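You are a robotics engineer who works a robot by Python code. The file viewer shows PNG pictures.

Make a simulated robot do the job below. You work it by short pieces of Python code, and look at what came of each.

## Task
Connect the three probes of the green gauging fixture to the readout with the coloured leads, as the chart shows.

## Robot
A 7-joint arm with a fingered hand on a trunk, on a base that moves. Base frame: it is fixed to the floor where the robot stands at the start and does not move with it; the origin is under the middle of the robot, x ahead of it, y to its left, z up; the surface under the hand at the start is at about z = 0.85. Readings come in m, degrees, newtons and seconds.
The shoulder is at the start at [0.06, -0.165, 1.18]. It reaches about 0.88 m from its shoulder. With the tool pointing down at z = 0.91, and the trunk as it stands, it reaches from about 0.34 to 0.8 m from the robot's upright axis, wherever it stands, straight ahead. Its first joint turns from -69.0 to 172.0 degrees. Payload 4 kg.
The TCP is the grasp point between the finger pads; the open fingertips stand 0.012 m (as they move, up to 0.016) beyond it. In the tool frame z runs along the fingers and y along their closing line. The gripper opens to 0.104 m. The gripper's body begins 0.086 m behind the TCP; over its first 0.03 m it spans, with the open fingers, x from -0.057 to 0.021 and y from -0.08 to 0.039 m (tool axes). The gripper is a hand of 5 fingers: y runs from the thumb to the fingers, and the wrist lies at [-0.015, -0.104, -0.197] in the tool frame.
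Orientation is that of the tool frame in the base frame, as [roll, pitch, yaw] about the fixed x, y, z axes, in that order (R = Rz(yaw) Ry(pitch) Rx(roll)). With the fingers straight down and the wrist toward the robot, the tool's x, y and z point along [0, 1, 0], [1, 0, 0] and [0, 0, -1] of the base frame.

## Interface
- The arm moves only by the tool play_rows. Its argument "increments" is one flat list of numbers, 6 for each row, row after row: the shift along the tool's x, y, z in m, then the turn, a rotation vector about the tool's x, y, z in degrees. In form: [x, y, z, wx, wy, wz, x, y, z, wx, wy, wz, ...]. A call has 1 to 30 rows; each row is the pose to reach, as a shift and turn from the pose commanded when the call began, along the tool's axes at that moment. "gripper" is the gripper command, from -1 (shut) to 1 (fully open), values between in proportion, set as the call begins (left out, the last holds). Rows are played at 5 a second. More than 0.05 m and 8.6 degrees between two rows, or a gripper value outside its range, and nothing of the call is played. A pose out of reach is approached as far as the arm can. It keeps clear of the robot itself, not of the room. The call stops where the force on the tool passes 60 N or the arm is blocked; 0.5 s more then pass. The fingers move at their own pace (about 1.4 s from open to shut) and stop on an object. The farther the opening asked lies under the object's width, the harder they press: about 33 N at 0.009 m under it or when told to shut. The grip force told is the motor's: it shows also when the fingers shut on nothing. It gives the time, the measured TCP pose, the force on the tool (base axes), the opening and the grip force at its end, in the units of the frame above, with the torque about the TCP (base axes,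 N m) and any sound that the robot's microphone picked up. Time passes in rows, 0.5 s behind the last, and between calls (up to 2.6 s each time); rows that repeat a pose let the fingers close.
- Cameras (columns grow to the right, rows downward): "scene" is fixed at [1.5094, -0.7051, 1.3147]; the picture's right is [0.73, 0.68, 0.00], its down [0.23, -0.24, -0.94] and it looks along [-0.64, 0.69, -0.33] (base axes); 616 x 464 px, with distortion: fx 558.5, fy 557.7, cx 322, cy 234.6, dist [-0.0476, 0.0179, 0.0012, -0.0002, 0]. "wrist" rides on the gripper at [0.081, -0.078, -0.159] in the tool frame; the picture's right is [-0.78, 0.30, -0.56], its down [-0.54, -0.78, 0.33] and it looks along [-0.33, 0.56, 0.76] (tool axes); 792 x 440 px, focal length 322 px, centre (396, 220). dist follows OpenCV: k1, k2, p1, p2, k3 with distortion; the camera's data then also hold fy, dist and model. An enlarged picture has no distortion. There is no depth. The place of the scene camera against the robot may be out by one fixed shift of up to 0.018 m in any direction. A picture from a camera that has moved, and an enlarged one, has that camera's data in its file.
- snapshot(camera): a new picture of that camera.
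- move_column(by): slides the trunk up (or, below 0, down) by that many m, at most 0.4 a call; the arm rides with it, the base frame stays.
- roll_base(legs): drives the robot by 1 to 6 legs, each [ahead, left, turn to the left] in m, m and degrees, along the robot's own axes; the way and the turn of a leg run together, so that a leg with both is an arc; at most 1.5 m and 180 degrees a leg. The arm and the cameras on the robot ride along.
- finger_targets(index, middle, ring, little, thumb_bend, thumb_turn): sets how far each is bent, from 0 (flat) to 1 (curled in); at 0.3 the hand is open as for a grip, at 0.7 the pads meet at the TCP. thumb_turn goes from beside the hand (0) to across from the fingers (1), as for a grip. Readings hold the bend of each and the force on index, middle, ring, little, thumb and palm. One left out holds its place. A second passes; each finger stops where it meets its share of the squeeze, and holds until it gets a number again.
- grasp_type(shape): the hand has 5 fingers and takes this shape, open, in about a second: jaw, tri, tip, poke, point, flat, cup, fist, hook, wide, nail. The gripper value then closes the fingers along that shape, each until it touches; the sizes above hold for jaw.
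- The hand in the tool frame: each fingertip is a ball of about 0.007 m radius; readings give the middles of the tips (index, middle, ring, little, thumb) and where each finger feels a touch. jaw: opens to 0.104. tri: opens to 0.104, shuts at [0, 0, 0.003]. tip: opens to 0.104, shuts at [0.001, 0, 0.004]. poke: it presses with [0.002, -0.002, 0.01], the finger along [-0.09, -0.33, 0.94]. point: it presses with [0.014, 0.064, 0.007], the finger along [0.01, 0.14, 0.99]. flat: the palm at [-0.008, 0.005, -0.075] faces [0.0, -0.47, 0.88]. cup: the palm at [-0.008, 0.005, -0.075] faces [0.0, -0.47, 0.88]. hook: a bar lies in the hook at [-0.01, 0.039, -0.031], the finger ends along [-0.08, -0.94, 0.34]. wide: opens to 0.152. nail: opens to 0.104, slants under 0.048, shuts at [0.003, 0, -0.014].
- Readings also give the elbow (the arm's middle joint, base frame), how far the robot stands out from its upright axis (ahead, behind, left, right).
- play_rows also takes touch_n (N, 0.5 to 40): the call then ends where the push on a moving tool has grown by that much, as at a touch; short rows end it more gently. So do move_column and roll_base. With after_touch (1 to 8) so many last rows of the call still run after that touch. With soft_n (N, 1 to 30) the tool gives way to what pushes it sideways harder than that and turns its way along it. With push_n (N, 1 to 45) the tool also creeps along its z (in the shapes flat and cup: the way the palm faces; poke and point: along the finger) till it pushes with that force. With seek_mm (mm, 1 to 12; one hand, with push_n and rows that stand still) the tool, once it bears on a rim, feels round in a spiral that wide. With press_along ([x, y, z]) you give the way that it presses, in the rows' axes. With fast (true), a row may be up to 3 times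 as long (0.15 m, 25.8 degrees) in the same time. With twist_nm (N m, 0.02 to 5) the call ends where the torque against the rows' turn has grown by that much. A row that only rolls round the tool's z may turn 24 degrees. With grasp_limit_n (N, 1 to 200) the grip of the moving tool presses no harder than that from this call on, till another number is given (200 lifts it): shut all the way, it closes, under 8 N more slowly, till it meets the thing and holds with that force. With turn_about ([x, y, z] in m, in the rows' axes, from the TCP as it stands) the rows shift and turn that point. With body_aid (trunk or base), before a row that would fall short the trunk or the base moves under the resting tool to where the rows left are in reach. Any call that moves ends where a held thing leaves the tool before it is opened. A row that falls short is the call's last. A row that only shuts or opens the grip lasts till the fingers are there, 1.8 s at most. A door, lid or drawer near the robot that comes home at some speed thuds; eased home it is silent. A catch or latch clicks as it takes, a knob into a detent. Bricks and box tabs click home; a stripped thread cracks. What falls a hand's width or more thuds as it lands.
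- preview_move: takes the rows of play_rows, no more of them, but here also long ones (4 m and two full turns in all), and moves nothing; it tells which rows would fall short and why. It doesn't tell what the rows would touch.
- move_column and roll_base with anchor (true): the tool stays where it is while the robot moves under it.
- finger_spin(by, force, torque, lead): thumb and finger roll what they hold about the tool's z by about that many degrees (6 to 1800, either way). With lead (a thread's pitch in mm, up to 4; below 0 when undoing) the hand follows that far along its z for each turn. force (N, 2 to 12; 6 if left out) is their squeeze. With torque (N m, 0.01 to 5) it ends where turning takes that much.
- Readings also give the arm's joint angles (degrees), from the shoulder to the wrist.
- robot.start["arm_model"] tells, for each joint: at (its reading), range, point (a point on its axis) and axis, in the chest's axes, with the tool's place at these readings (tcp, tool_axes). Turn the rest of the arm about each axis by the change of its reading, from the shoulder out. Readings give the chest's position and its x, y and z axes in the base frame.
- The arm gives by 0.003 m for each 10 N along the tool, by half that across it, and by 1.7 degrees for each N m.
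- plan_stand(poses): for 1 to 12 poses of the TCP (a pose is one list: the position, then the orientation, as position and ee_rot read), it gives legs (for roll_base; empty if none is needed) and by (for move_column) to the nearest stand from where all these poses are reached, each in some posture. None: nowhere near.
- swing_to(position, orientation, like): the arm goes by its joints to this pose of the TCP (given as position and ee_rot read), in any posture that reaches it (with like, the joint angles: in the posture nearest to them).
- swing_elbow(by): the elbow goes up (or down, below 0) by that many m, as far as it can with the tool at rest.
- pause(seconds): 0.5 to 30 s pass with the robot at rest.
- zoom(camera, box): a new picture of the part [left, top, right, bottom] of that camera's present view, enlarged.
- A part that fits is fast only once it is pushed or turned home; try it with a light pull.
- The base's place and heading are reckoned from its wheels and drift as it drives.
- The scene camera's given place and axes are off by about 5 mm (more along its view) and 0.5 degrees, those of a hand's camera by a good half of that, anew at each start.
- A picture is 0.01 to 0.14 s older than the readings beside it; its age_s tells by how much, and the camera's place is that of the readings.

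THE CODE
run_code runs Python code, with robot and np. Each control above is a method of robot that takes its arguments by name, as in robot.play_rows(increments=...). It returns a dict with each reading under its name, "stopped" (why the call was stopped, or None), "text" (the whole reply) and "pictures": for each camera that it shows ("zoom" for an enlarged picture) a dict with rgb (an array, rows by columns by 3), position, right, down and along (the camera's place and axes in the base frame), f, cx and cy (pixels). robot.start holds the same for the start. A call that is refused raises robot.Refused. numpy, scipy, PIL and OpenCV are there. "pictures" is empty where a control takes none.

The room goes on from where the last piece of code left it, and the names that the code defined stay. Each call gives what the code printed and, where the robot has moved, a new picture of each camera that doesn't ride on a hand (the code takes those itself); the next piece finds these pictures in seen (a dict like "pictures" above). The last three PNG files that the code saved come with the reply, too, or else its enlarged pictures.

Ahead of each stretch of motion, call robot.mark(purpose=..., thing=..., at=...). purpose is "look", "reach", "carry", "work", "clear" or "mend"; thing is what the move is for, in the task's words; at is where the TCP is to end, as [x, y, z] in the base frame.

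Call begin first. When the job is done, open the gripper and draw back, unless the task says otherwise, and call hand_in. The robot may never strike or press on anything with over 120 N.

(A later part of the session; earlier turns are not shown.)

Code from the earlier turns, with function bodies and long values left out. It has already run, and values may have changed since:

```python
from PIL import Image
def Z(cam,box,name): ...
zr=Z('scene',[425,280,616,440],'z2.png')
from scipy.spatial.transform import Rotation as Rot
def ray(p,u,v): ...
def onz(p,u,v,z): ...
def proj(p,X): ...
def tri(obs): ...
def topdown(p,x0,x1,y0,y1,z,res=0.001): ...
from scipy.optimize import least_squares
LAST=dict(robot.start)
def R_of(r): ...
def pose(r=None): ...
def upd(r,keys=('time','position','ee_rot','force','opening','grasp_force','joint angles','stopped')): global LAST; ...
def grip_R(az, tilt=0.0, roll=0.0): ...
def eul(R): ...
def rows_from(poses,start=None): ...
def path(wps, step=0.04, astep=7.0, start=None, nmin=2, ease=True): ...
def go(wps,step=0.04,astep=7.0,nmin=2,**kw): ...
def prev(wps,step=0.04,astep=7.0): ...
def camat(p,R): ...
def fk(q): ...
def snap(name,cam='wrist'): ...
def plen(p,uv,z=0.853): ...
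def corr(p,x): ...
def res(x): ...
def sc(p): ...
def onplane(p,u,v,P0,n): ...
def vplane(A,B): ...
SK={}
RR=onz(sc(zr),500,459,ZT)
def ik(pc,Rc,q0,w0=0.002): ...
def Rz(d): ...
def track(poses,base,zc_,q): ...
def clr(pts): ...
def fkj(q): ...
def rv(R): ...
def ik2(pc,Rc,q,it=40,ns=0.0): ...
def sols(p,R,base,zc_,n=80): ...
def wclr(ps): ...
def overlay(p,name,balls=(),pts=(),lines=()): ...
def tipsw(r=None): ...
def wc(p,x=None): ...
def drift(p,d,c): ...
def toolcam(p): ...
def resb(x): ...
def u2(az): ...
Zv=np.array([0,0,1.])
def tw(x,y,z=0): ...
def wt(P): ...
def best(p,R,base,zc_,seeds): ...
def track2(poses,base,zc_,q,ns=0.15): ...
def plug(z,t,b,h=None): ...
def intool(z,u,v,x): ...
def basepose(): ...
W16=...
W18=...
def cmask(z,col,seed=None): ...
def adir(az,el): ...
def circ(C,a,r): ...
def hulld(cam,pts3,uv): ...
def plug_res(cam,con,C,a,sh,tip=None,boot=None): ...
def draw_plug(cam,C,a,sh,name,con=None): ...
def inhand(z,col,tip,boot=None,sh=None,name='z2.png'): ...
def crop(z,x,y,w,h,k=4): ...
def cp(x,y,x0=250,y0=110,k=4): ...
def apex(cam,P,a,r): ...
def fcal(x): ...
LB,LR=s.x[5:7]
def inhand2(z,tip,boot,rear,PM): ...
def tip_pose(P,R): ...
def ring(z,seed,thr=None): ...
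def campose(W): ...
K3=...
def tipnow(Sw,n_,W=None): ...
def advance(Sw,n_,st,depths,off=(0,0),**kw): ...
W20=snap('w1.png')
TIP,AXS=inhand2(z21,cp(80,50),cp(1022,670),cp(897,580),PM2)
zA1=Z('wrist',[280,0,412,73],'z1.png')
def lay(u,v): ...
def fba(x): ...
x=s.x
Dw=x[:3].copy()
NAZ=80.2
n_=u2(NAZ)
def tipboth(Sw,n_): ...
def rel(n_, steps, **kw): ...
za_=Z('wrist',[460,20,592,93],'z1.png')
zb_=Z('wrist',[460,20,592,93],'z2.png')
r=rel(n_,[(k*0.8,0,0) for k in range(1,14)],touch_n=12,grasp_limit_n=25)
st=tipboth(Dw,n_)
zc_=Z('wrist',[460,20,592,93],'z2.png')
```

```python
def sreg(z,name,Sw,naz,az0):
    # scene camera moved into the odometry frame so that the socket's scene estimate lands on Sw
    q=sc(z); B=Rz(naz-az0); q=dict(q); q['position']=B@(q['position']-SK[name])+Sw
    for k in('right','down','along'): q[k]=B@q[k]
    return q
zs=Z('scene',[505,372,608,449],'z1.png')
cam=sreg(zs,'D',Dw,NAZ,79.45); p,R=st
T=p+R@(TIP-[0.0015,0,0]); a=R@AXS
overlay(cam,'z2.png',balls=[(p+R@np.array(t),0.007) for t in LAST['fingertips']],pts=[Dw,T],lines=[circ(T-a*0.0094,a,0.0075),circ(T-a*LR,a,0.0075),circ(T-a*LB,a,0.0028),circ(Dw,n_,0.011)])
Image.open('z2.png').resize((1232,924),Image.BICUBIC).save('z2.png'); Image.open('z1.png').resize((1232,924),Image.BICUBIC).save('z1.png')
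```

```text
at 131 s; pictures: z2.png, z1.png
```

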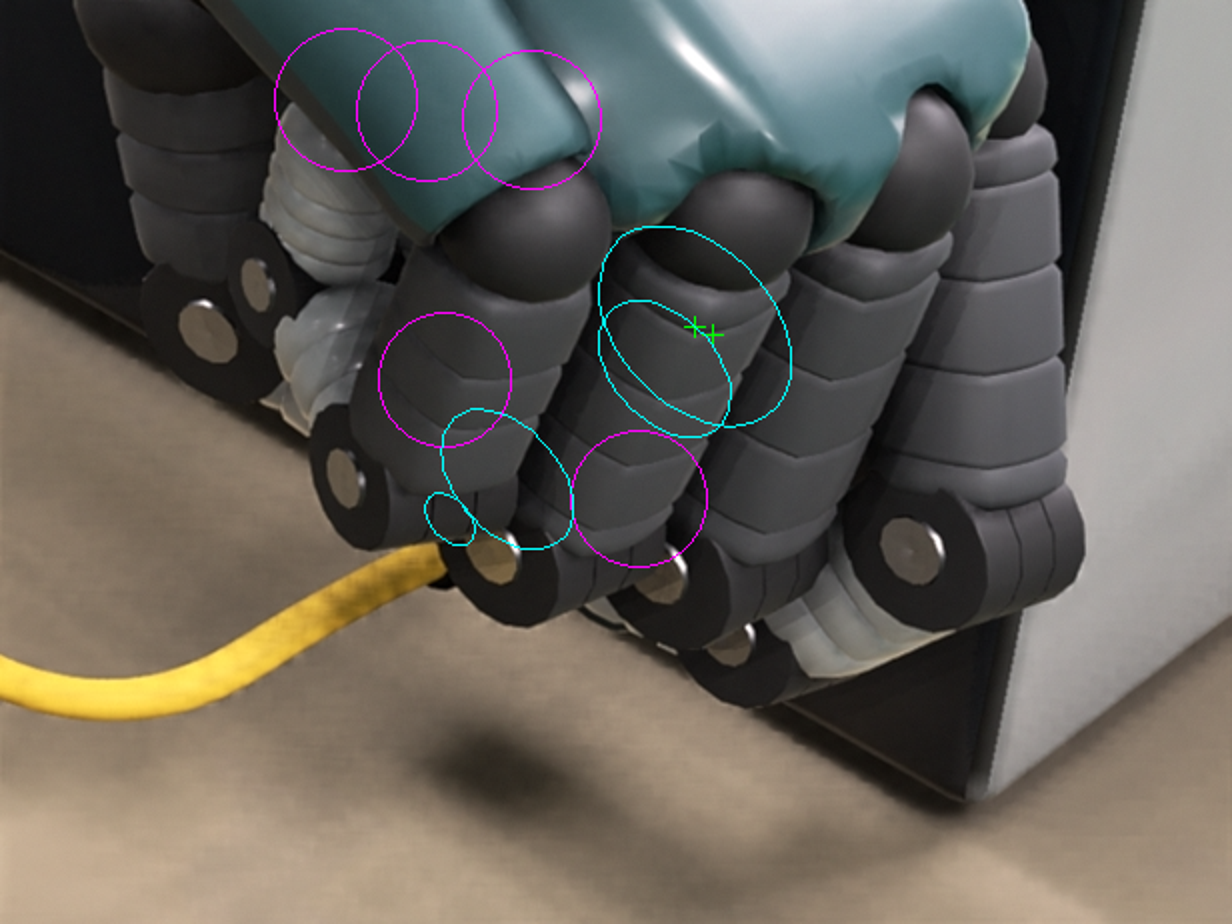

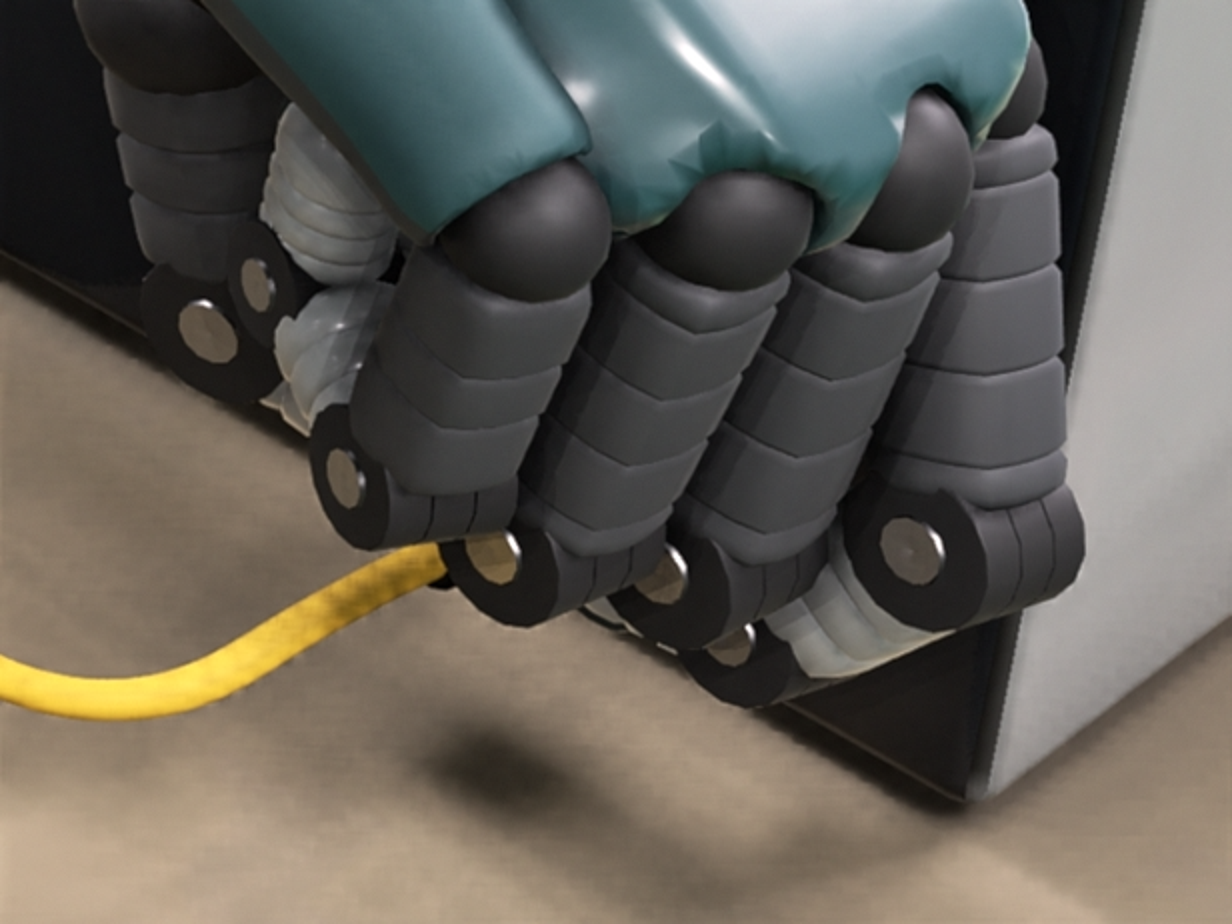

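```python
print('readout corner now/pred',proj(sc(zs),[RR])*2, proj(sc(zr),[RR]))
xb=x.copy()
def bacam(z,i): return corr(wc(z),xb[5+6*i:11+6*i])
Xc,e_=tri([(bacam(zA1,2),431,20),(bacam(W18,0),245+235/6,185+150/6),(wc(W16),245+238/6,195+187/6)]); print(Xc,e_, (Xc-Dw)@n_,(Xc-Dw)@np.cross(n_,Zv),(Xc-Dw)[2])
for z,uv in [(za_,(479,297)),(zb_,(517,327)),(zc_,(549,366)),(W20,(520.5,57.3))]:
    o,d=ray(wc(z),*uv); m=(Xc-o)-d*((Xc-o)@d); print(proj(wc(z),Xc),uv,'shift of camera needed (in,right,up)',(np.array([m@n_,m@np.cross(n_,Zv),m[2]])*1e3).round(1),'ray',np.array([d@n_,d@np.cross(n_,Zv),d[2]]).round(2))
```

```text
readout corner now/pred [[980.529  804.8115]] [[500.0429 459.0193]]
[ 1.3516 -0.0745  0.9869] [np.float64(7.122849401516923e-05), np.float64(0.0009694819869590269), np.float64(0.0009764367732989831)] 0.0012130935924073234 0.03717281655200455 0.09877394210799029
[[427.4449 337.2876]] (479, 297) shift of camera needed (in,right,up) [ 0.3 -0.9 -3.1] ray [-0.35  0.89 -0.3 ]
[[466.5282 343.4265]] (517, 327) shift of camera needed (in,right,up) [ 1.2 -0.3 -2.4] ray [-0.37  0.88 -0.29]
[[481.8189 399.0654]] (549, 366) shift of camera needed (in,right,up) [ 1.1 -0.7 -3.5] ray [-0.4   0.87 -0.29]
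[[515.8715  58.9243]] (520.5, 57.3) shift of camera needed (in,right,up) [ 0.8 -0.2 -1.2] ray [-0.3   0.89 -0.35]
at 131 s; pictures: none, as the robot has not moved
```

```python
r=rel(n_,[(-3,0,0),(-6,-0.3,1.5),(-6.5,-0.6,4.2),(-6,-0.6,4.2)])
r=rel(n_,[(k*1.2,0,0) for k in range(1,12)],touch_n=4)
st=tipboth(Dw,n_); zd_=Z('wrist',[460,20,592,93],'z2.png')
def sview(name='D',az0=79.45,box=[505,372,608,449]):
    zs=Z('scene',box,'z1.png'); cam=sreg(zs,name,Dw,NAZ,az0); p,R=st; T=p+R@TIP; a=R@AXS
    overlay(cam,'z1.png',balls=[(p+R@np.array(t),0.007) for t in LAST['fingertips']],pts=[Dw,T],lines=[circ(T-a*0.0094,a,0.0075),circ(T-a*LR,a,0.0075),circ(T-a*LB,a,0.0028),circ(Dw,n_,0.011),circ(Dw-n_*LB,n_,0.0028)])
    Image.open('z1.png').resize((1232,924),Image.BICUBIC).save('z1.png'); return cam
cam=sview()
```

```text
{'time': 132.3, 'position': [1.3089, -0.1065, 0.8751], 'ee_rot': [179.9, 0.3, 80.5], 'force': [-0.6, -0.1, 0.4], 'mean force': None, 'ft_torque': [0.02, -0.01, -0.03], 'finger forces': [22.7, 0.1, 0.1, 0.1, 21.7, 0.0], 'touch': [[0.0032, 0.0063, -0.0138], None, None, None, [0.0043, -0.0078, -0.0147]], 'stopped': None}
{'time': 134.4, 'position': [1.3103, -0.1001, 0.876], 'ee_rot': [180.0, 0.2, 80.6], 'force': [0.8, -1.0, 0.3], 'mean force': None, 'ft_torque': [0.06, 0.0, -0.02], 'finger forces': [25.0, 0.0, 0.0, 0.0, 23.0, 0.1], 'touch': [[0.0036, 0.0061, -0.0142], None, None, None, [0.0021, -0.0077, -0.0159]], 'stopped': "stopped in row 8: the force on the tool changed by as much as was asked; the commanded pose now lies on the row's line, as far along as the tool got"}
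cam tip: in 6.5 right 0.4 up 4.1 | read tip: in 4.8 right 0.1 up 3.5 |
at 134 s; pictures: scene, z2.png, z1.png
```

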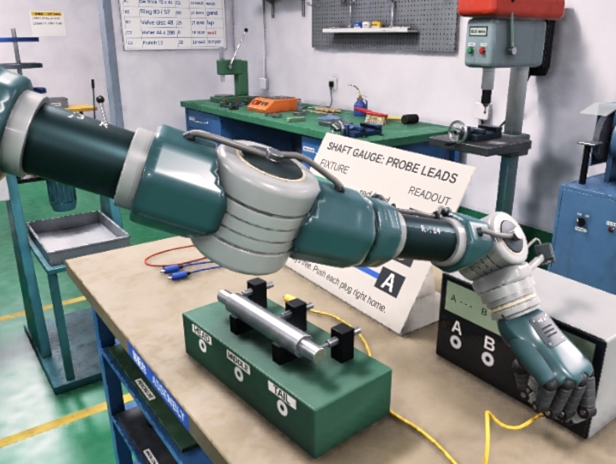

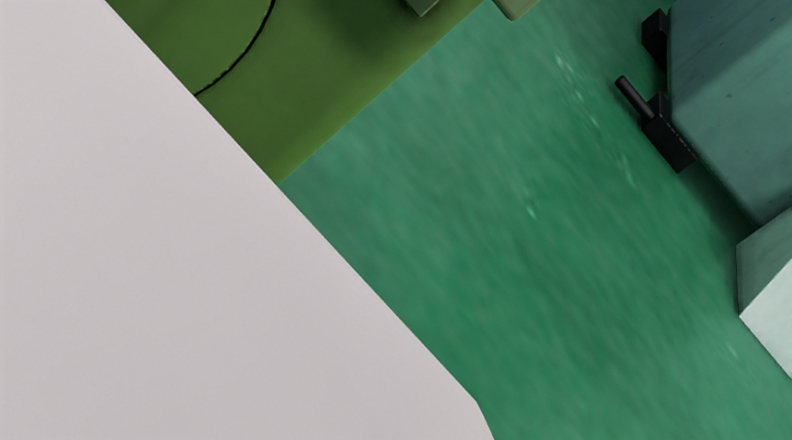

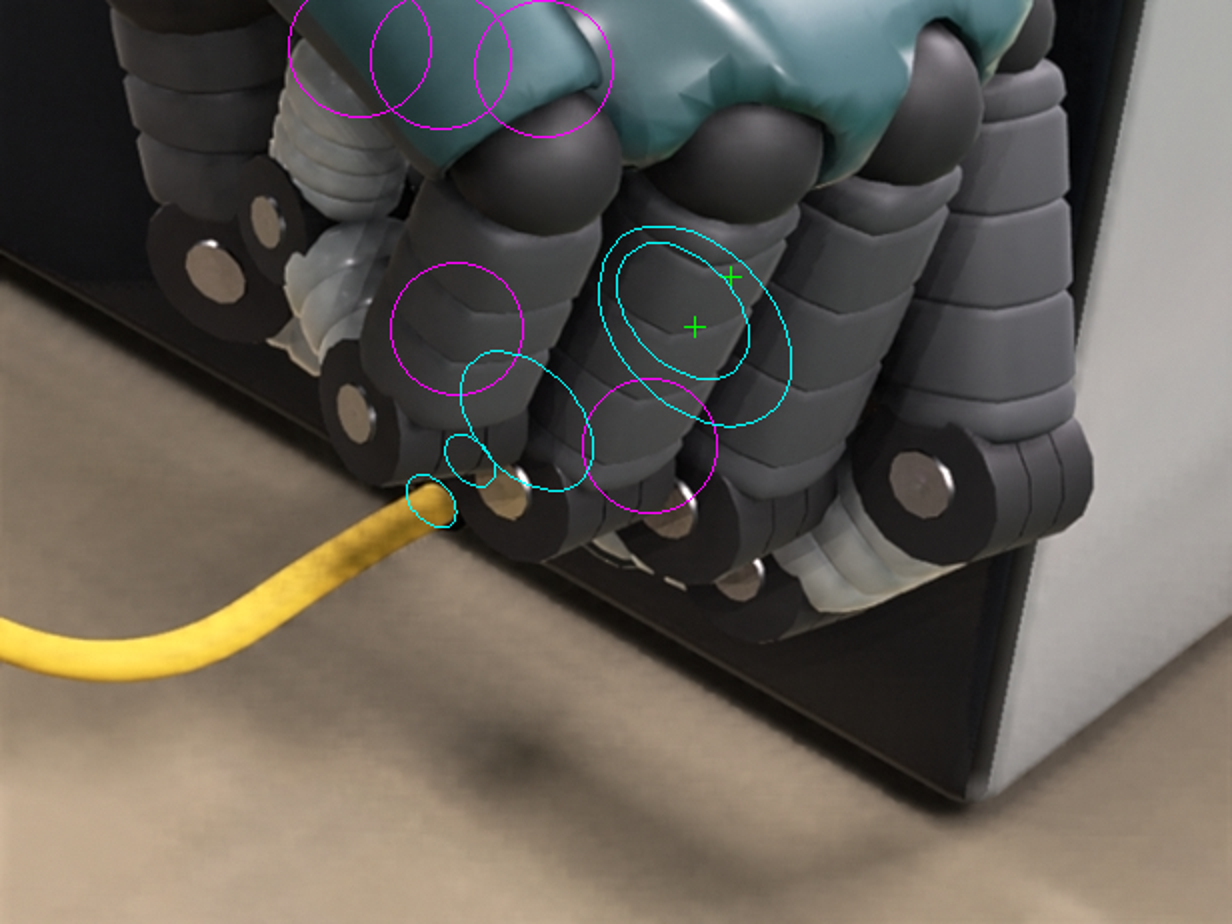

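```python
r=rel(n_,[(k*0.8,0,0) for k in range(1,18)],touch_n=18)
print(r['fingertips'])
st=tipboth(Dw,n_); cam=sview()
```

```text
{'time': 138.0, 'position': [1.314, -0.0964, 0.874], 'ee_rot': [179.8, 0.0, 80.2], 'force': [-1.0, -16.3, 0.8], 'mean force': None, 'ft_torque': [0.29, -0.03, -0.05], 'finger forces': [22.4, 0.0, 0.0, 0.0, 21.5, 0.1], 'touch': [[0.0023, 0.0058, -0.0131], None, None, None, [0.0015, -0.008, -0.0154]], 'stopped': None}
['out of reach, approached as far as the arm can: row 16 (row 16: joint 4 at its end (1 is at the shoulder); short by 0.003 m and 0.0 degrees)']
[[0.0044, 0.01, -0.014], [-0.0079, -0.002, -0.0592], [-0.0249, -0.0038, -0.0663], [-0.0372, -0.0056, -0.0717], [0.0, -0.0128, -0.0161]]
cam tip: in 10.1 right 2.4 up 1.9 | read tip: in 9.0 right 3.3 up 1.6 |
at 138 s; pictures: scene, z1.png
```

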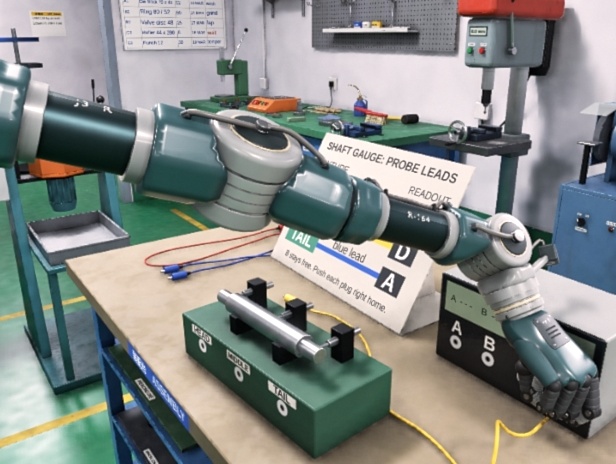

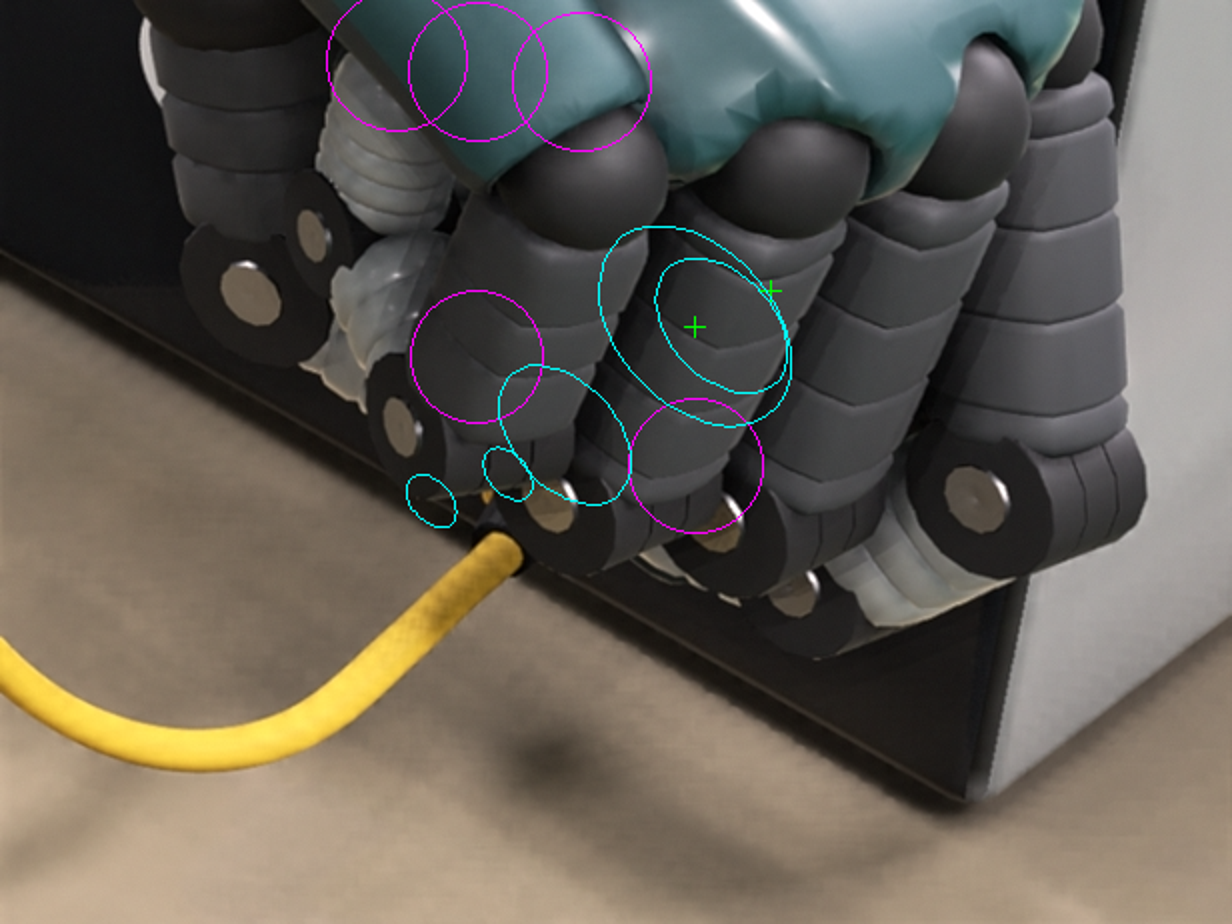

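```python
r=rel(n_,[(-2.5,0,0),(-5,0,0),(-7.5,0,0),(-10,0,0),(-10,0,0),(-10,0,0)]); print(r['fingertips'],r['joint angles'])
st=tipboth(Dw,n_); cam=sview()
```

```text
{'time': 139.5, 'position': [1.3094, -0.0988, 0.8766], 'ee_rot': [179.8, -0.1, 80.6], 'force': [2.3, 2.3, -0.7], 'mean force': [2.43, 2.3, -0.03], 'ft_torque': [-0.04, 0.04, -0.08], 'finger forces': [24.0, 0.1, 0.0, 0.1, 22.0, 0.0], 'touch': [[0.0045, 0.0062, -0.0143], None, None, None, [0.0031, -0.0067, -0.0161]], 'stopped': None}
[[0.0037, 0.0105, -0.0132], [-0.0079, -0.002, -0.0592], [-0.0249, -0.0038, -0.0663], [-0.0372, -0.0056, -0.0717], [0.003, -0.0119, -0.0166]] [63.7, 27.2, -66.4, 28.0, 30.8, -76.0, 97.6]
cam tip: in 6.5 right -1.8 up 3.9 | read tip: in 5.9 right -1.1 up 4.3 |
at 140 s; pictures: scene, z1.png
```

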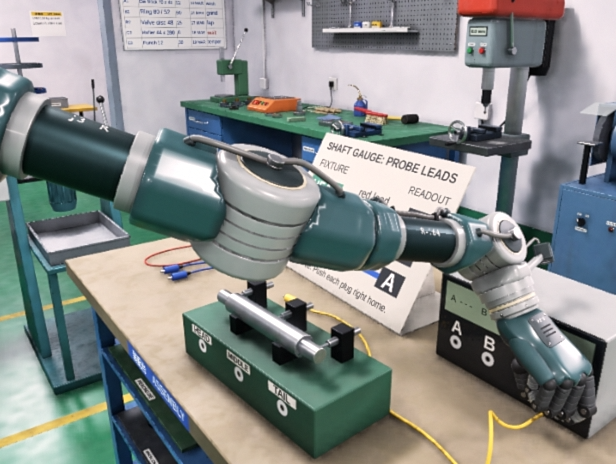

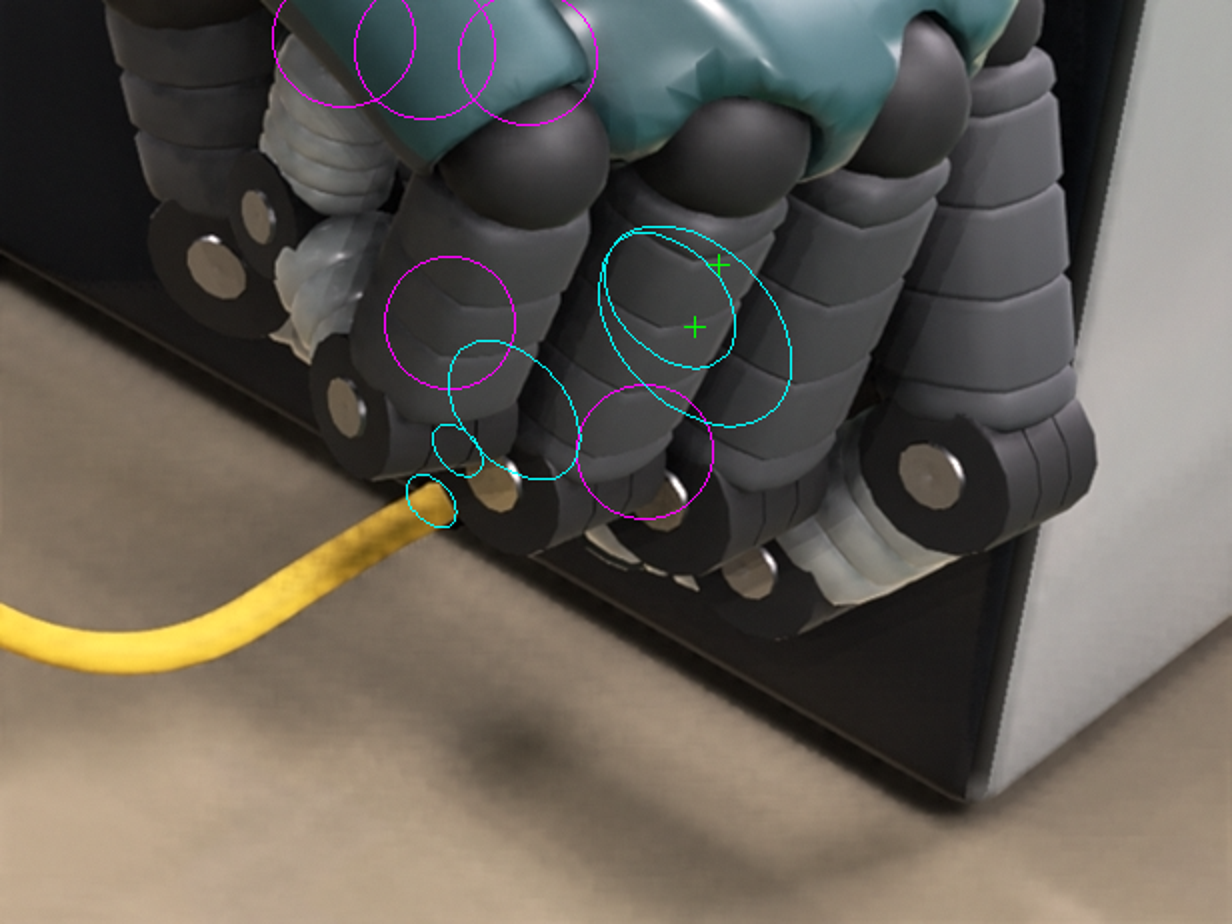

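```python
def tilt_rows(n_,dt,steps,d_in=0,d_r=0,d_up=0,pin=np.array([0.003,-0.001,-0.0148])):
    p,R=pose(); lat=np.cross(n_,Zv); P=p+R@pin; ps=[]
    for k in range(1,steps+1):
        f_=k/steps; Rk=Rot.from_rotvec(lat*np.radians(dt*f_)).as_matrix()@R
        g=min(1,2.5*f_)
        ps.append((P+1e-3*(d_in*g*n_+d_r*g*lat+d_up*f_*Zv)-Rk@pin,Rk))
    return rows_from(ps+ps[-1:]*2)
def fr(n_):
    F=np.array(LAST.get('mean force') or LAST['force']); print('force in %.1f right %.1f up %.1f'%(F@n_,F@np.cross(n_,Zv),F[2]))
robot.mark(purpose='work',thing='yellow lead plug into socket D',at=[float(v) for v in pose()[0]+0.008*n_])
r=upd(robot.play_rows(increments=tilt_rows(n_,14,5,d_in=3,d_r=1.2)),K3); fr(n_); print(r['joint angles'])
st=tipboth(Dw,n_); cam=sview()
```

```text
{'time': 141.0, 'position': [1.3127, -0.0949, 0.8746], 'ee_rot': [179.6, -13.7, 80.3], 'force': [1.5, -0.3, -3.0], 'mean force': [1.74, 0.92, -2.72], 'ft_torque': [-0.08, 0.06, -0.04], 'opening': 0.0065, 'finger forces': [24.1, 0.1, 0.0, 0.1, 21.7, 0.1], 'fingertips': [[0.0039, 0.0101, -0.0129], [-0.0079, -0.002, -0.0592], [-0.0249, -0.0038, -0.0663], [-0.0372, -0.0056, -0.0717], [0.0009, -0.0127, -0.0156]], 'touch': [[0.0026, 0.0073, -0.0135], None, None, None, [0.0007, -0.0069, -0.016]], 'sound': None, 'stopped': None}
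force in 1.2 right 1.6 up -2.7
[56.9, 37.2, -64.6, 48.2, 26.7, -72.2, 113.0]
cam tip: in 6.1 right 0.6 up 11.2 | read tip: in 5.6 right 1.6 up 10.2 |
at 141 s; pictures: scene, z1.png
```

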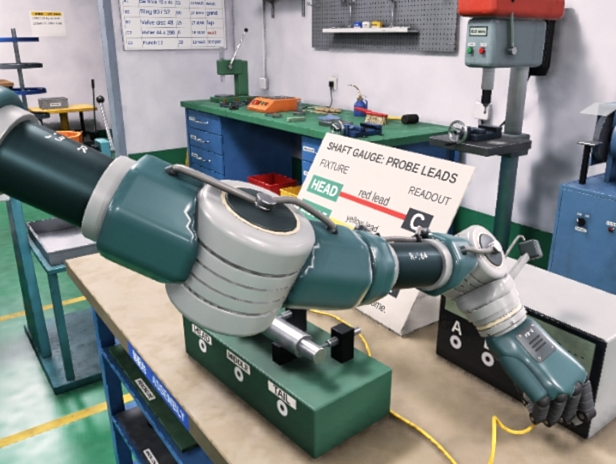

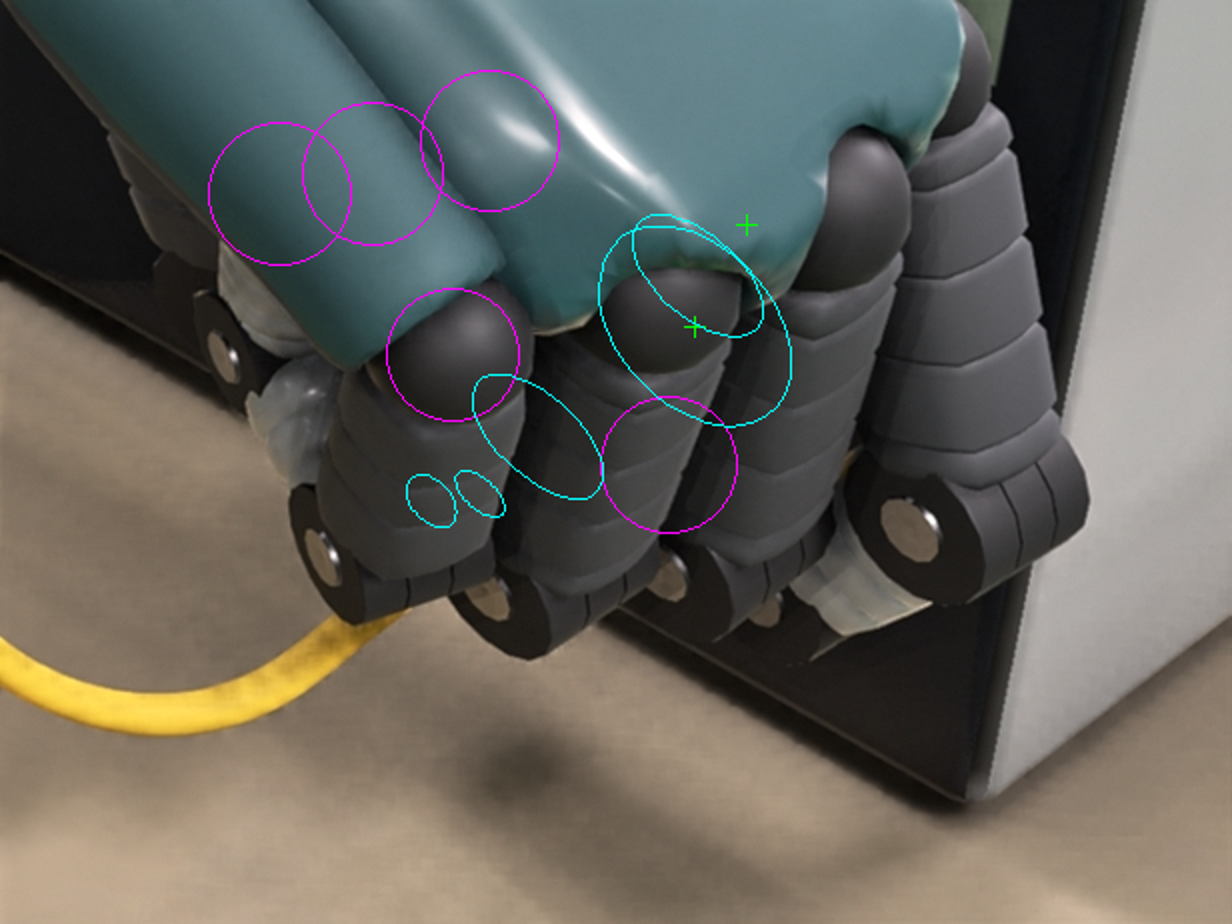

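```python
r=upd(robot.play_rows(increments=tilt_rows(n_,13,5,d_in=2,d_r=0.5)),K3); fr(n_); print(r['joint angles'])
W22=snap('w1.png'); z22=Z('wrist',[335,222,467,295],'z2.png')
```

```text
{'time': 142.5, 'position': [1.3141, -0.0906, 0.8769], 'ee_rot': [-179.9, -26.7, 80.5], 'force': [3.7, -3.1, -4.1], 'mean force': [3.75, -2.08, -3.6], 'ft_torque': [-0.04, 0.08, -0.12], 'opening': 0.0064, 'finger forces': [25.1, 0.0, 0.0, 0.1, 21.1, 0.1], 'fingertips': [[0.0035, 0.0098, -0.0132], [-0.0079, -0.002, -0.0592], [-0.0249, -0.0038, -0.0663], [-0.0372, -0.0056, -0.0717], [-0.0002, -0.0128, -0.0158]], 'touch': [[0.0041, 0.0068, -0.0127], None, None, None, [0.0001, -0.0064, -0.0157]], 'sound': None, 'stopped': None}
force in -1.4 right 4.0 up -3.6
[51.8, 42.9, -65.1, 58.5, 20.8, -64.9, 128.1]
at 143 s; pictures: scene, w1.png, z2.png
```

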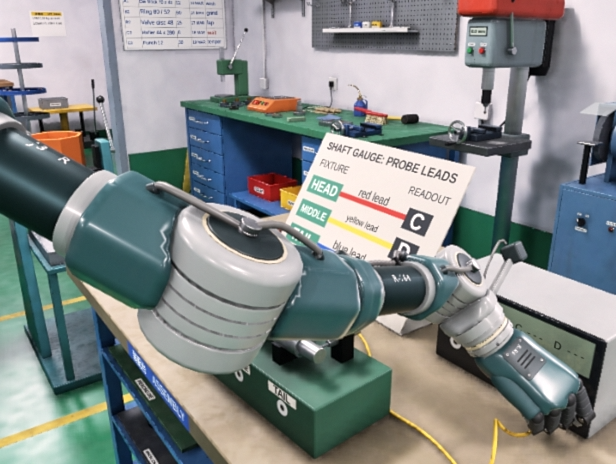

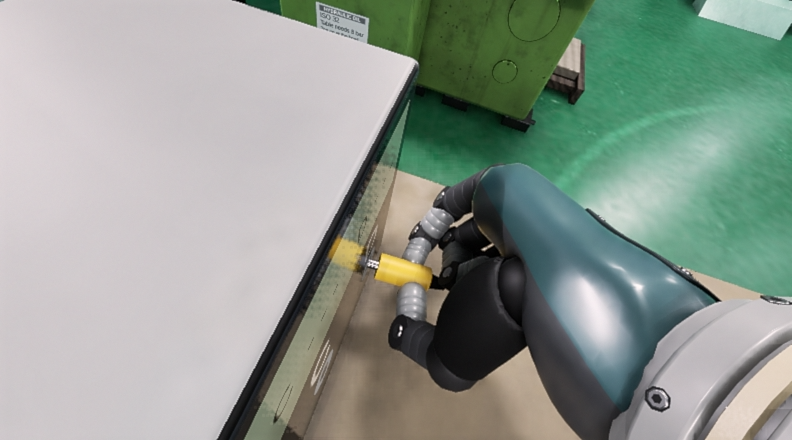

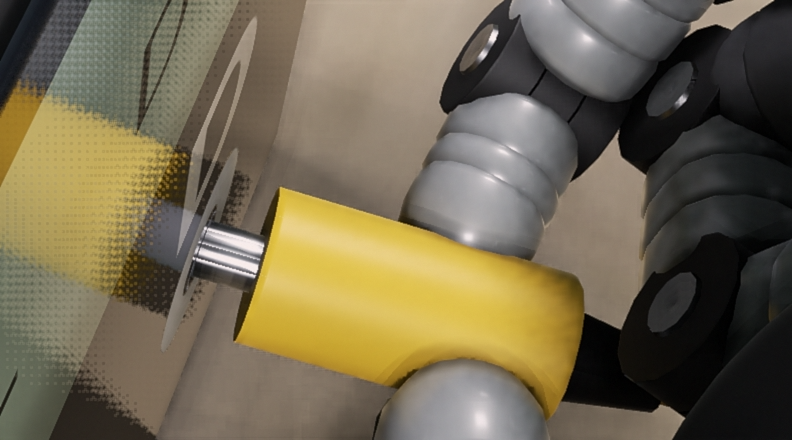

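```python
SH=dict(r=0.00755,L=0.0294,pin=0.0091,boot=0.0101)
def bodyfit(z,col,seed,Sw=None,n_=None,name='z2.png',x0=None):
    cam=wc(toolcam(z)); con=cmask(z,col,seed); t=LAST['touch']; M=(np.array(t[0])+np.array(t[4]))/2
    def f(x):
        C=x[:3];a=adir(x[3],x[4]); d=M-C; d-=a*(d@a); sh=dict(SH); sh['r']=x[5]
        return plug_res(cam,con,C,a,sh)+list(d/0.0005)+[(x[5]-SH['r'])/0.0001]
    best=None
    for el in(-5,10,25):
        s=least_squares(f,list(M+[0.005,0,0])+[0,el,SH['r']],x_scale=[1e-3]*3+[1,1,1e-4])
        if best is None or s.cost<best.cost: best=s
    x=best.x; C=x[:3]; a=adir(x[3],x[4]); sh=dict(SH); sh['r']=x[5]; draw_plug(cam,C,a,sh,name)
    p,R=campose(z); aw=R@a
    print('tool C',C,'yaw,el',x[3:5].round(1),'r',x[5].round(5),'pinch behind front',((C+a*SH['L']/2-M)@a).round(4),'cost',round(best.cost,1),'| world az %.1f el %.1f'%(np.degrees(np.arctan2(aw[1],aw[0])),np.degrees(np.arcsin(aw[2]))))
    if Sw is not None:
        lat=np.cross(n_,Zv)
        for nm,P in(('front',C+a*SH['L']/2),('pinch',M)):
            d=p+R@P-Sw; print('  ',nm,'in %.1f right %.1f up %.1f'%(d@n_*1e3,d@lat*1e3,d[2]*1e3))
    return C,a
C,a=bodyfit(z22,'yellow',(350,290),Dw,n_)
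print(proj(wc(z22),[Dw,Dw+0.0038*Zv]))
```

```text
tool C [ 0.0064  0.0003 -0.0125] yaw,el [-6.5 20.7] r 0.00744 pinch behind front 0.0193 cost 51.7 | world az 86.6 el 5.9
   front in -5.2 right 1.2 up 4.2
   pinch in -24.4 right 2.7 up 2.2
[[196.4444 273.3919]
 [199.4442 256.247 ]]
at 143 s; pictures: z2.png
```

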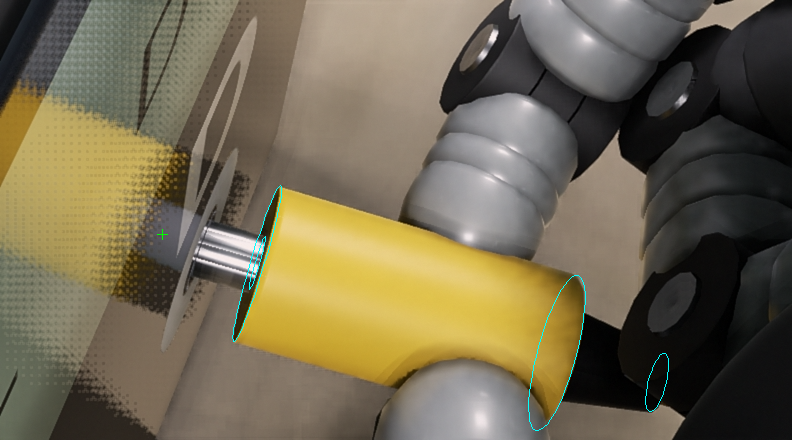

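```python
def pivot_rows(n_,steps,dtilt=0,dyaw=0,d=(0,0,0),pin=np.array([0.002,0,-0.0145]),then=(),hold=2):
    p,R=pose(); lat=np.cross(n_,Zv); P=p+R@pin; ps=[]; D3=1e-3*(d[0]*n_+d[1]*lat+d[2]*Zv)
    for k in range(1,steps+1):
        f_=k/steps; Rk=Rz(dyaw*f_)@Rot.from_rotvec(lat*np.radians(dtilt*f_)).as_matrix()@R
        ps.append((P+D3*f_-Rk@pin,Rk))
    b=ps[-1]
    for t in then: ps.append((b[0]+1e-3*(t[0]*n_+t[1]*lat+t[2]*Zv),b[1]))
    return rows_from(ps+ps[-1:]*hold)
def say(r):
    known=('time','position','ee_rot','force','mean force','ft_torque','opening','grasp_force','shape','bend','finger','touch','joint','elbow','trunk','robot x','stands','chest','stopped')
    ex=[l for l in r['text'].split('\n') if not l.startswith(known)]
    if ex: print(ex)
r=upd(robot.play_rows(increments=pivot_rows(n_,4,dyaw=-7,d=(1.5,-2.4,2.6),then=[(1,0,0),(2,0,0),(3,0,0)]),touch_n=14),K3); say(r); fr(n_); print(r['joint angles'])
z23=Z('wrist',[335,222,467,295],'z1.png'); C,a=bodyfit(z23,'yellow',(350,290),Dw,n_)
```

```text
{'time': 144.5, 'position': [1.3142, -0.0897, 0.8779], 'ee_rot': [179.7, -26.8, 73.3], 'force': [2.8, -7.9, -4.3], 'mean force': [2.67, -7.2, -3.94], 'ft_torque': [0.04, 0.05, -0.09], 'opening': 0.0063, 'finger forces': [23.7, 0.0, 0.0, 0.0, 21.1, 0.1], 'fingertips': [[0.0035, 0.0098, -0.0132], [-0.0079, -0.002, -0.0592], [-0.0249, -0.0038, -0.0663], [-0.0372, -0.0056, -0.0717], [-0.0018, -0.0119, -0.0162]], 'touch': [[0.0029, 0.0067, -0.0141], None, None, None, [-0.0009, -0.0073, -0.0149]], 'sound': None, 'stopped': None}
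force in -6.6 right 3.9 up -3.9
[53.0, 39.2, -64.2, 54.4, 19.5, -70.0, 131.9]
tool C [ 0.0049 -0.0002 -0.0127] yaw,el [-10.7  27.9] r 0.00743 pinch behind front 0.0189 cost 53.5 | world az 82.7 el -1.5
   front in -4.9 right 0.5 up 3.1
   pinch in -23.9 right 0.5 up 3.4
at 145 s; pictures: scene, z1.png, z2.png
```

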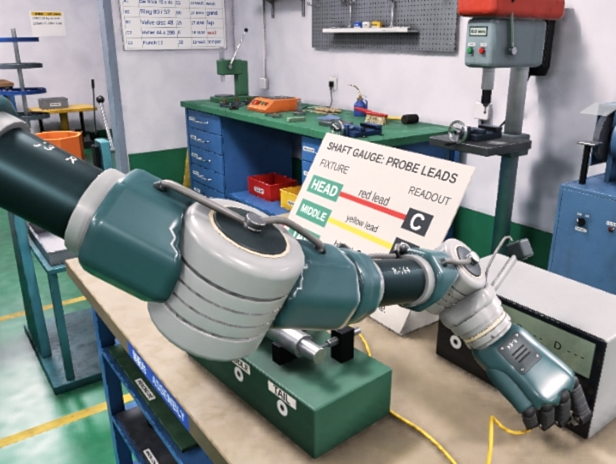

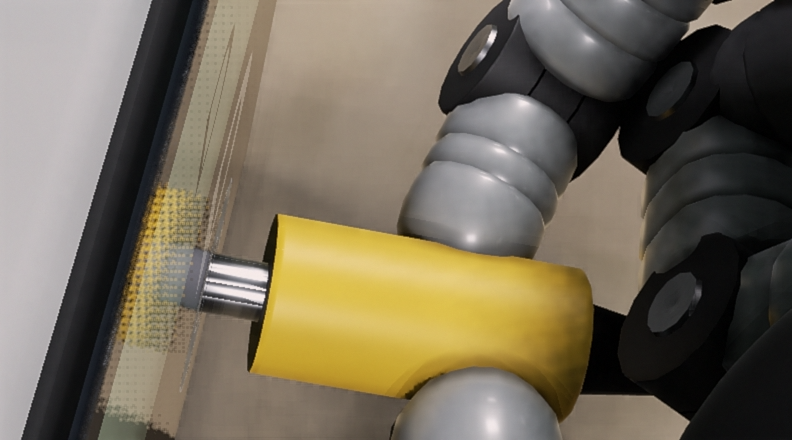

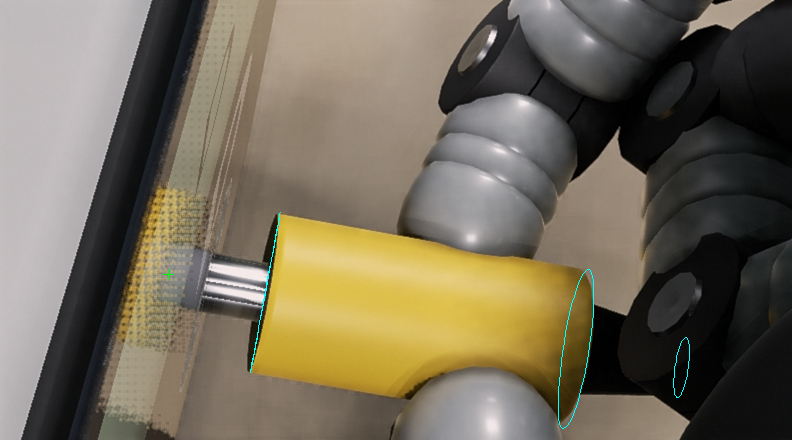

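```python
r=upd(robot.play_rows(increments=pivot_rows(n_,3,d=(-3,-1.2,1.0),hold=3),grasp_limit_n=6),K3); say(r); fr(n_)
z24=Z('wrist',[335,222,467,295],'z1.png'); C,a=bodyfit(z24,'yellow',(350,290),Dw,n_)
```

```text
{'time': 145.9, 'position': [1.3119, -0.0891, 0.8803], 'ee_rot': [179.8, -26.9, 73.6], 'force': [0.5, -3.0, -0.5], 'mean force': [0.91, -3.73, -1.37], 'ft_torque': [0.03, 0.03, -0.01], 'opening': 0.0079, 'finger forces': [8.4, 0.0, 0.1, 0.0, 6.8, 0.0], 'fingertips': [[0.004, 0.0111, -0.0134], [-0.0079, -0.002, -0.0592], [-0.0249, -0.0038, -0.0663], [-0.0372, -0.0056, -0.0717], [-0.0009, -0.013, -0.015]], 'touch': [[0.0037, 0.007, -0.0128], None, None, None, [0.0005, -0.0082, -0.0147]], 'sound': None, 'stopped': None}
force in -3.5 right 1.5 up -1.4
tool C [ 0.0061 -0.0003 -0.0121] yaw,el [-6.6 24.5] r 0.0074 pinch behind front 0.019 cost 52.2 | world az 79.6 el 2.4
   front in -4.1 right -1.7 up 7.8
   pinch in -23.0 right -2.6 up 6.9
at 146 s; pictures: scene, z1.png, z2.png
```

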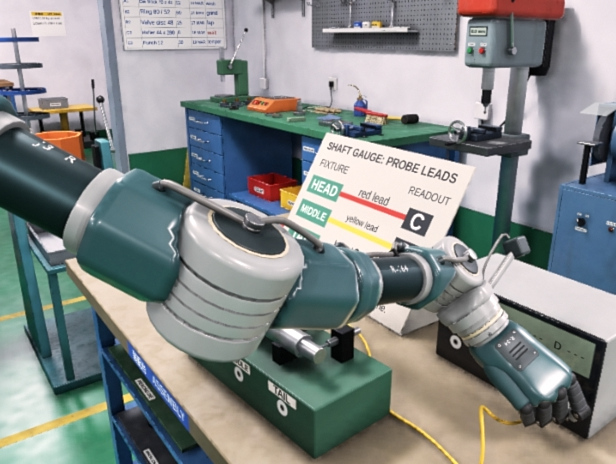

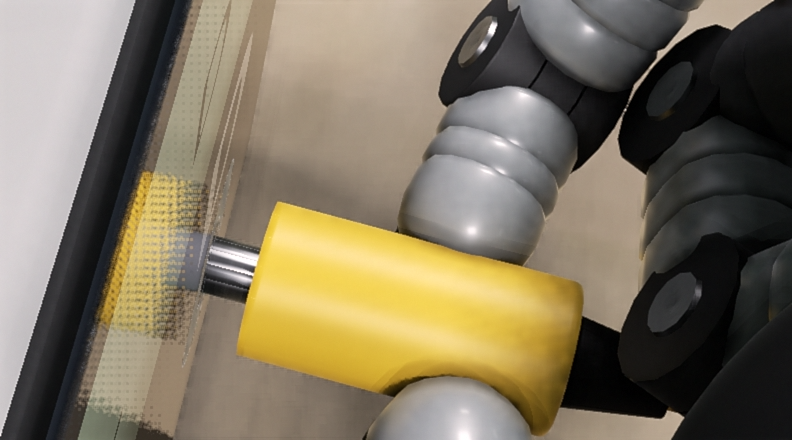

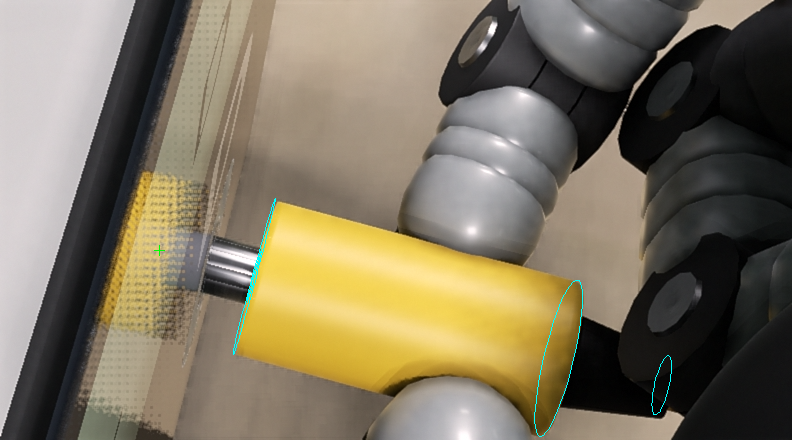

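```python
r=rel(n_,[(k*0.7,0,0) for k in range(1,17)],touch_n=13,grasp_limit_n=22); fr(n_); print(r['fingertips'])
z25=Z('wrist',[335,222,467,295],'z1.png')
```

```text
{'time': 149.3, 'position': [1.3127, -0.083, 0.8794], 'ee_rot': [179.7, -27.0, 73.3], 'force': [-0.1, -14.1, -0.9], 'mean force': None, 'ft_torque': [0.16, -0.05, -0.04], 'finger forces': [21.0, 0.0, 0.0, 0.0, 18.7, 0.1], 'touch': [[0.0043, 0.007, -0.0125], None, None, None, [-0.0003, -0.0067, -0.0145]], 'stopped': None}
['heard: snap']
force in -3.5 right 1.5 up -1.4
[[0.0037, 0.0091, -0.0137], [-0.0079, -0.002, -0.0592], [-0.0249, -0.0054, -0.0663], [-0.0372, -0.0056, -0.0717], [-0.0016, -0.0126, -0.016]]
at 149 s; pictures: scene, z1.png
```

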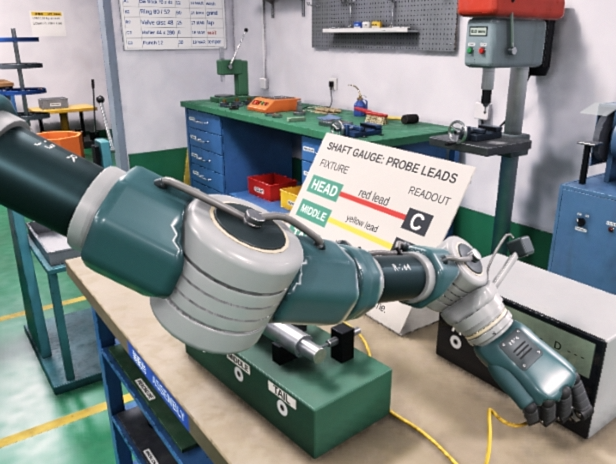

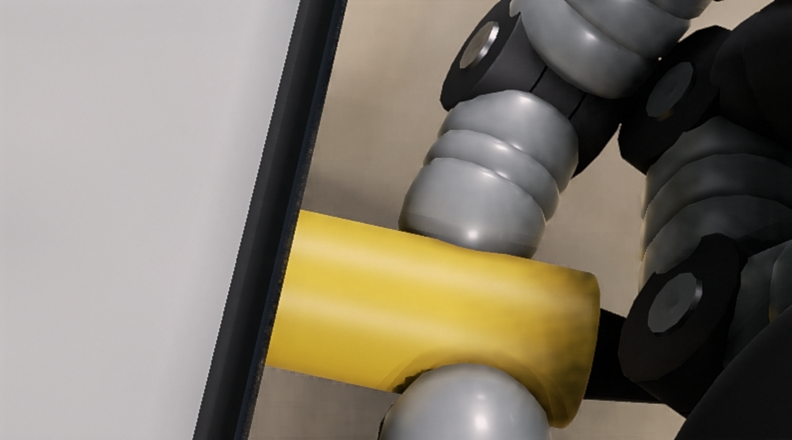

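```python
def fr(n_,r=None):
    r=r or LASTR; F=np.array(r.get('mean force') or r['force']); print('force in %.1f right %.1f up %.1f'%(F@n_,F@np.cross(n_,Zv),F[2])); return F@n_
r=rel(n_,[(-2.5,0,0),(-5,0,0),(-7,0,0),(-8.5,0,0),(-8.5,0,0),(-8.5,0,0)]); fr(n_,r)
z26=Z('wrist',[335,222,467,295],'z1.png')
```

```text
{'time': 150.6, 'position': [1.3124, -0.0837, 0.8782], 'ee_rot': [179.9, -27.1, 73.5], 'force': [4.5, -0.3, -2.9], 'mean force': [4.11, -1.12, -1.87], 'ft_torque': [-0.01, 0.02, -0.03], 'finger forces': [21.8, 0.0, 0.1, 0.1, 17.6, 0.0], 'touch': [[0.0045, 0.0069, -0.0122], None, None, None, [0.0007, -0.0072, -0.0149]], 'stopped': None}
force in -0.4 right 4.2 up -1.9
at 151 s; pictures: scene, z1.png
```

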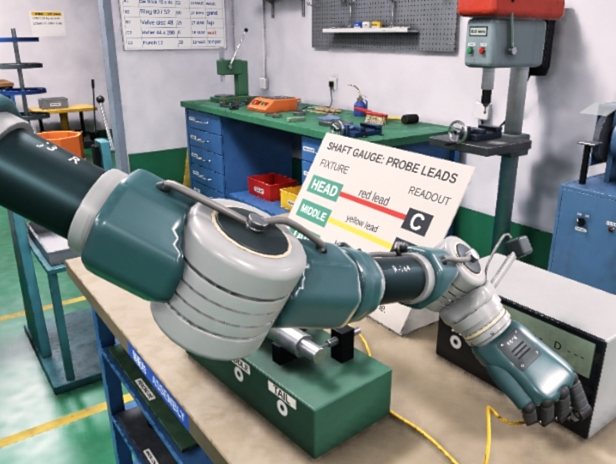

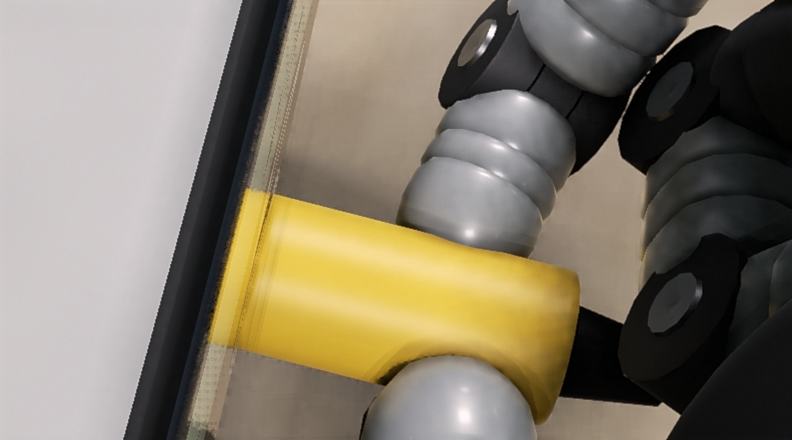

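```python
r=rel(n_,[(-1.3,0.8,-0.3),(-2.5,1.4,-0.6),(-2.5,1.4,-0.6),(-2.5,1.4,-0.6)]); fr(n_,r)
z27=Z('wrist',[335,222,467,295],'z1.png')
C,a=bodyfit(z27,'yellow',(400,290),Dw,n_)
```

```text
{'time': 151.5, 'position': [1.3114, -0.0857, 0.88], 'ee_rot': [180.0, -27.0, 73.8], 'force': [2.4, 4.9, -3.2], 'mean force': [2.53, 4.52, -2.74], 'ft_torque': [-0.12, 0.0, -0.01], 'finger forces': [21.6, 0.0, 0.0, 0.0, 19.2, 0.0], 'touch': [[0.0037, 0.0068, -0.0113], None, None, None, [0.0003, -0.0066, -0.0149]], 'stopped': None}
force in 4.9 right 1.7 up -2.7
tool C [ 0.0125 -0.0038 -0.0176] yaw,el [-14.4   5.6] r 0.00876 pinch behind front 0.0254 cost 295.8 | world az 89.1 el 20.7
   front in 0.7 right -7.2 up 18.5
   pinch in -20.6 right -2.0 up 4.5
at 152 s; pictures: scene, z1.png, z2.png
```

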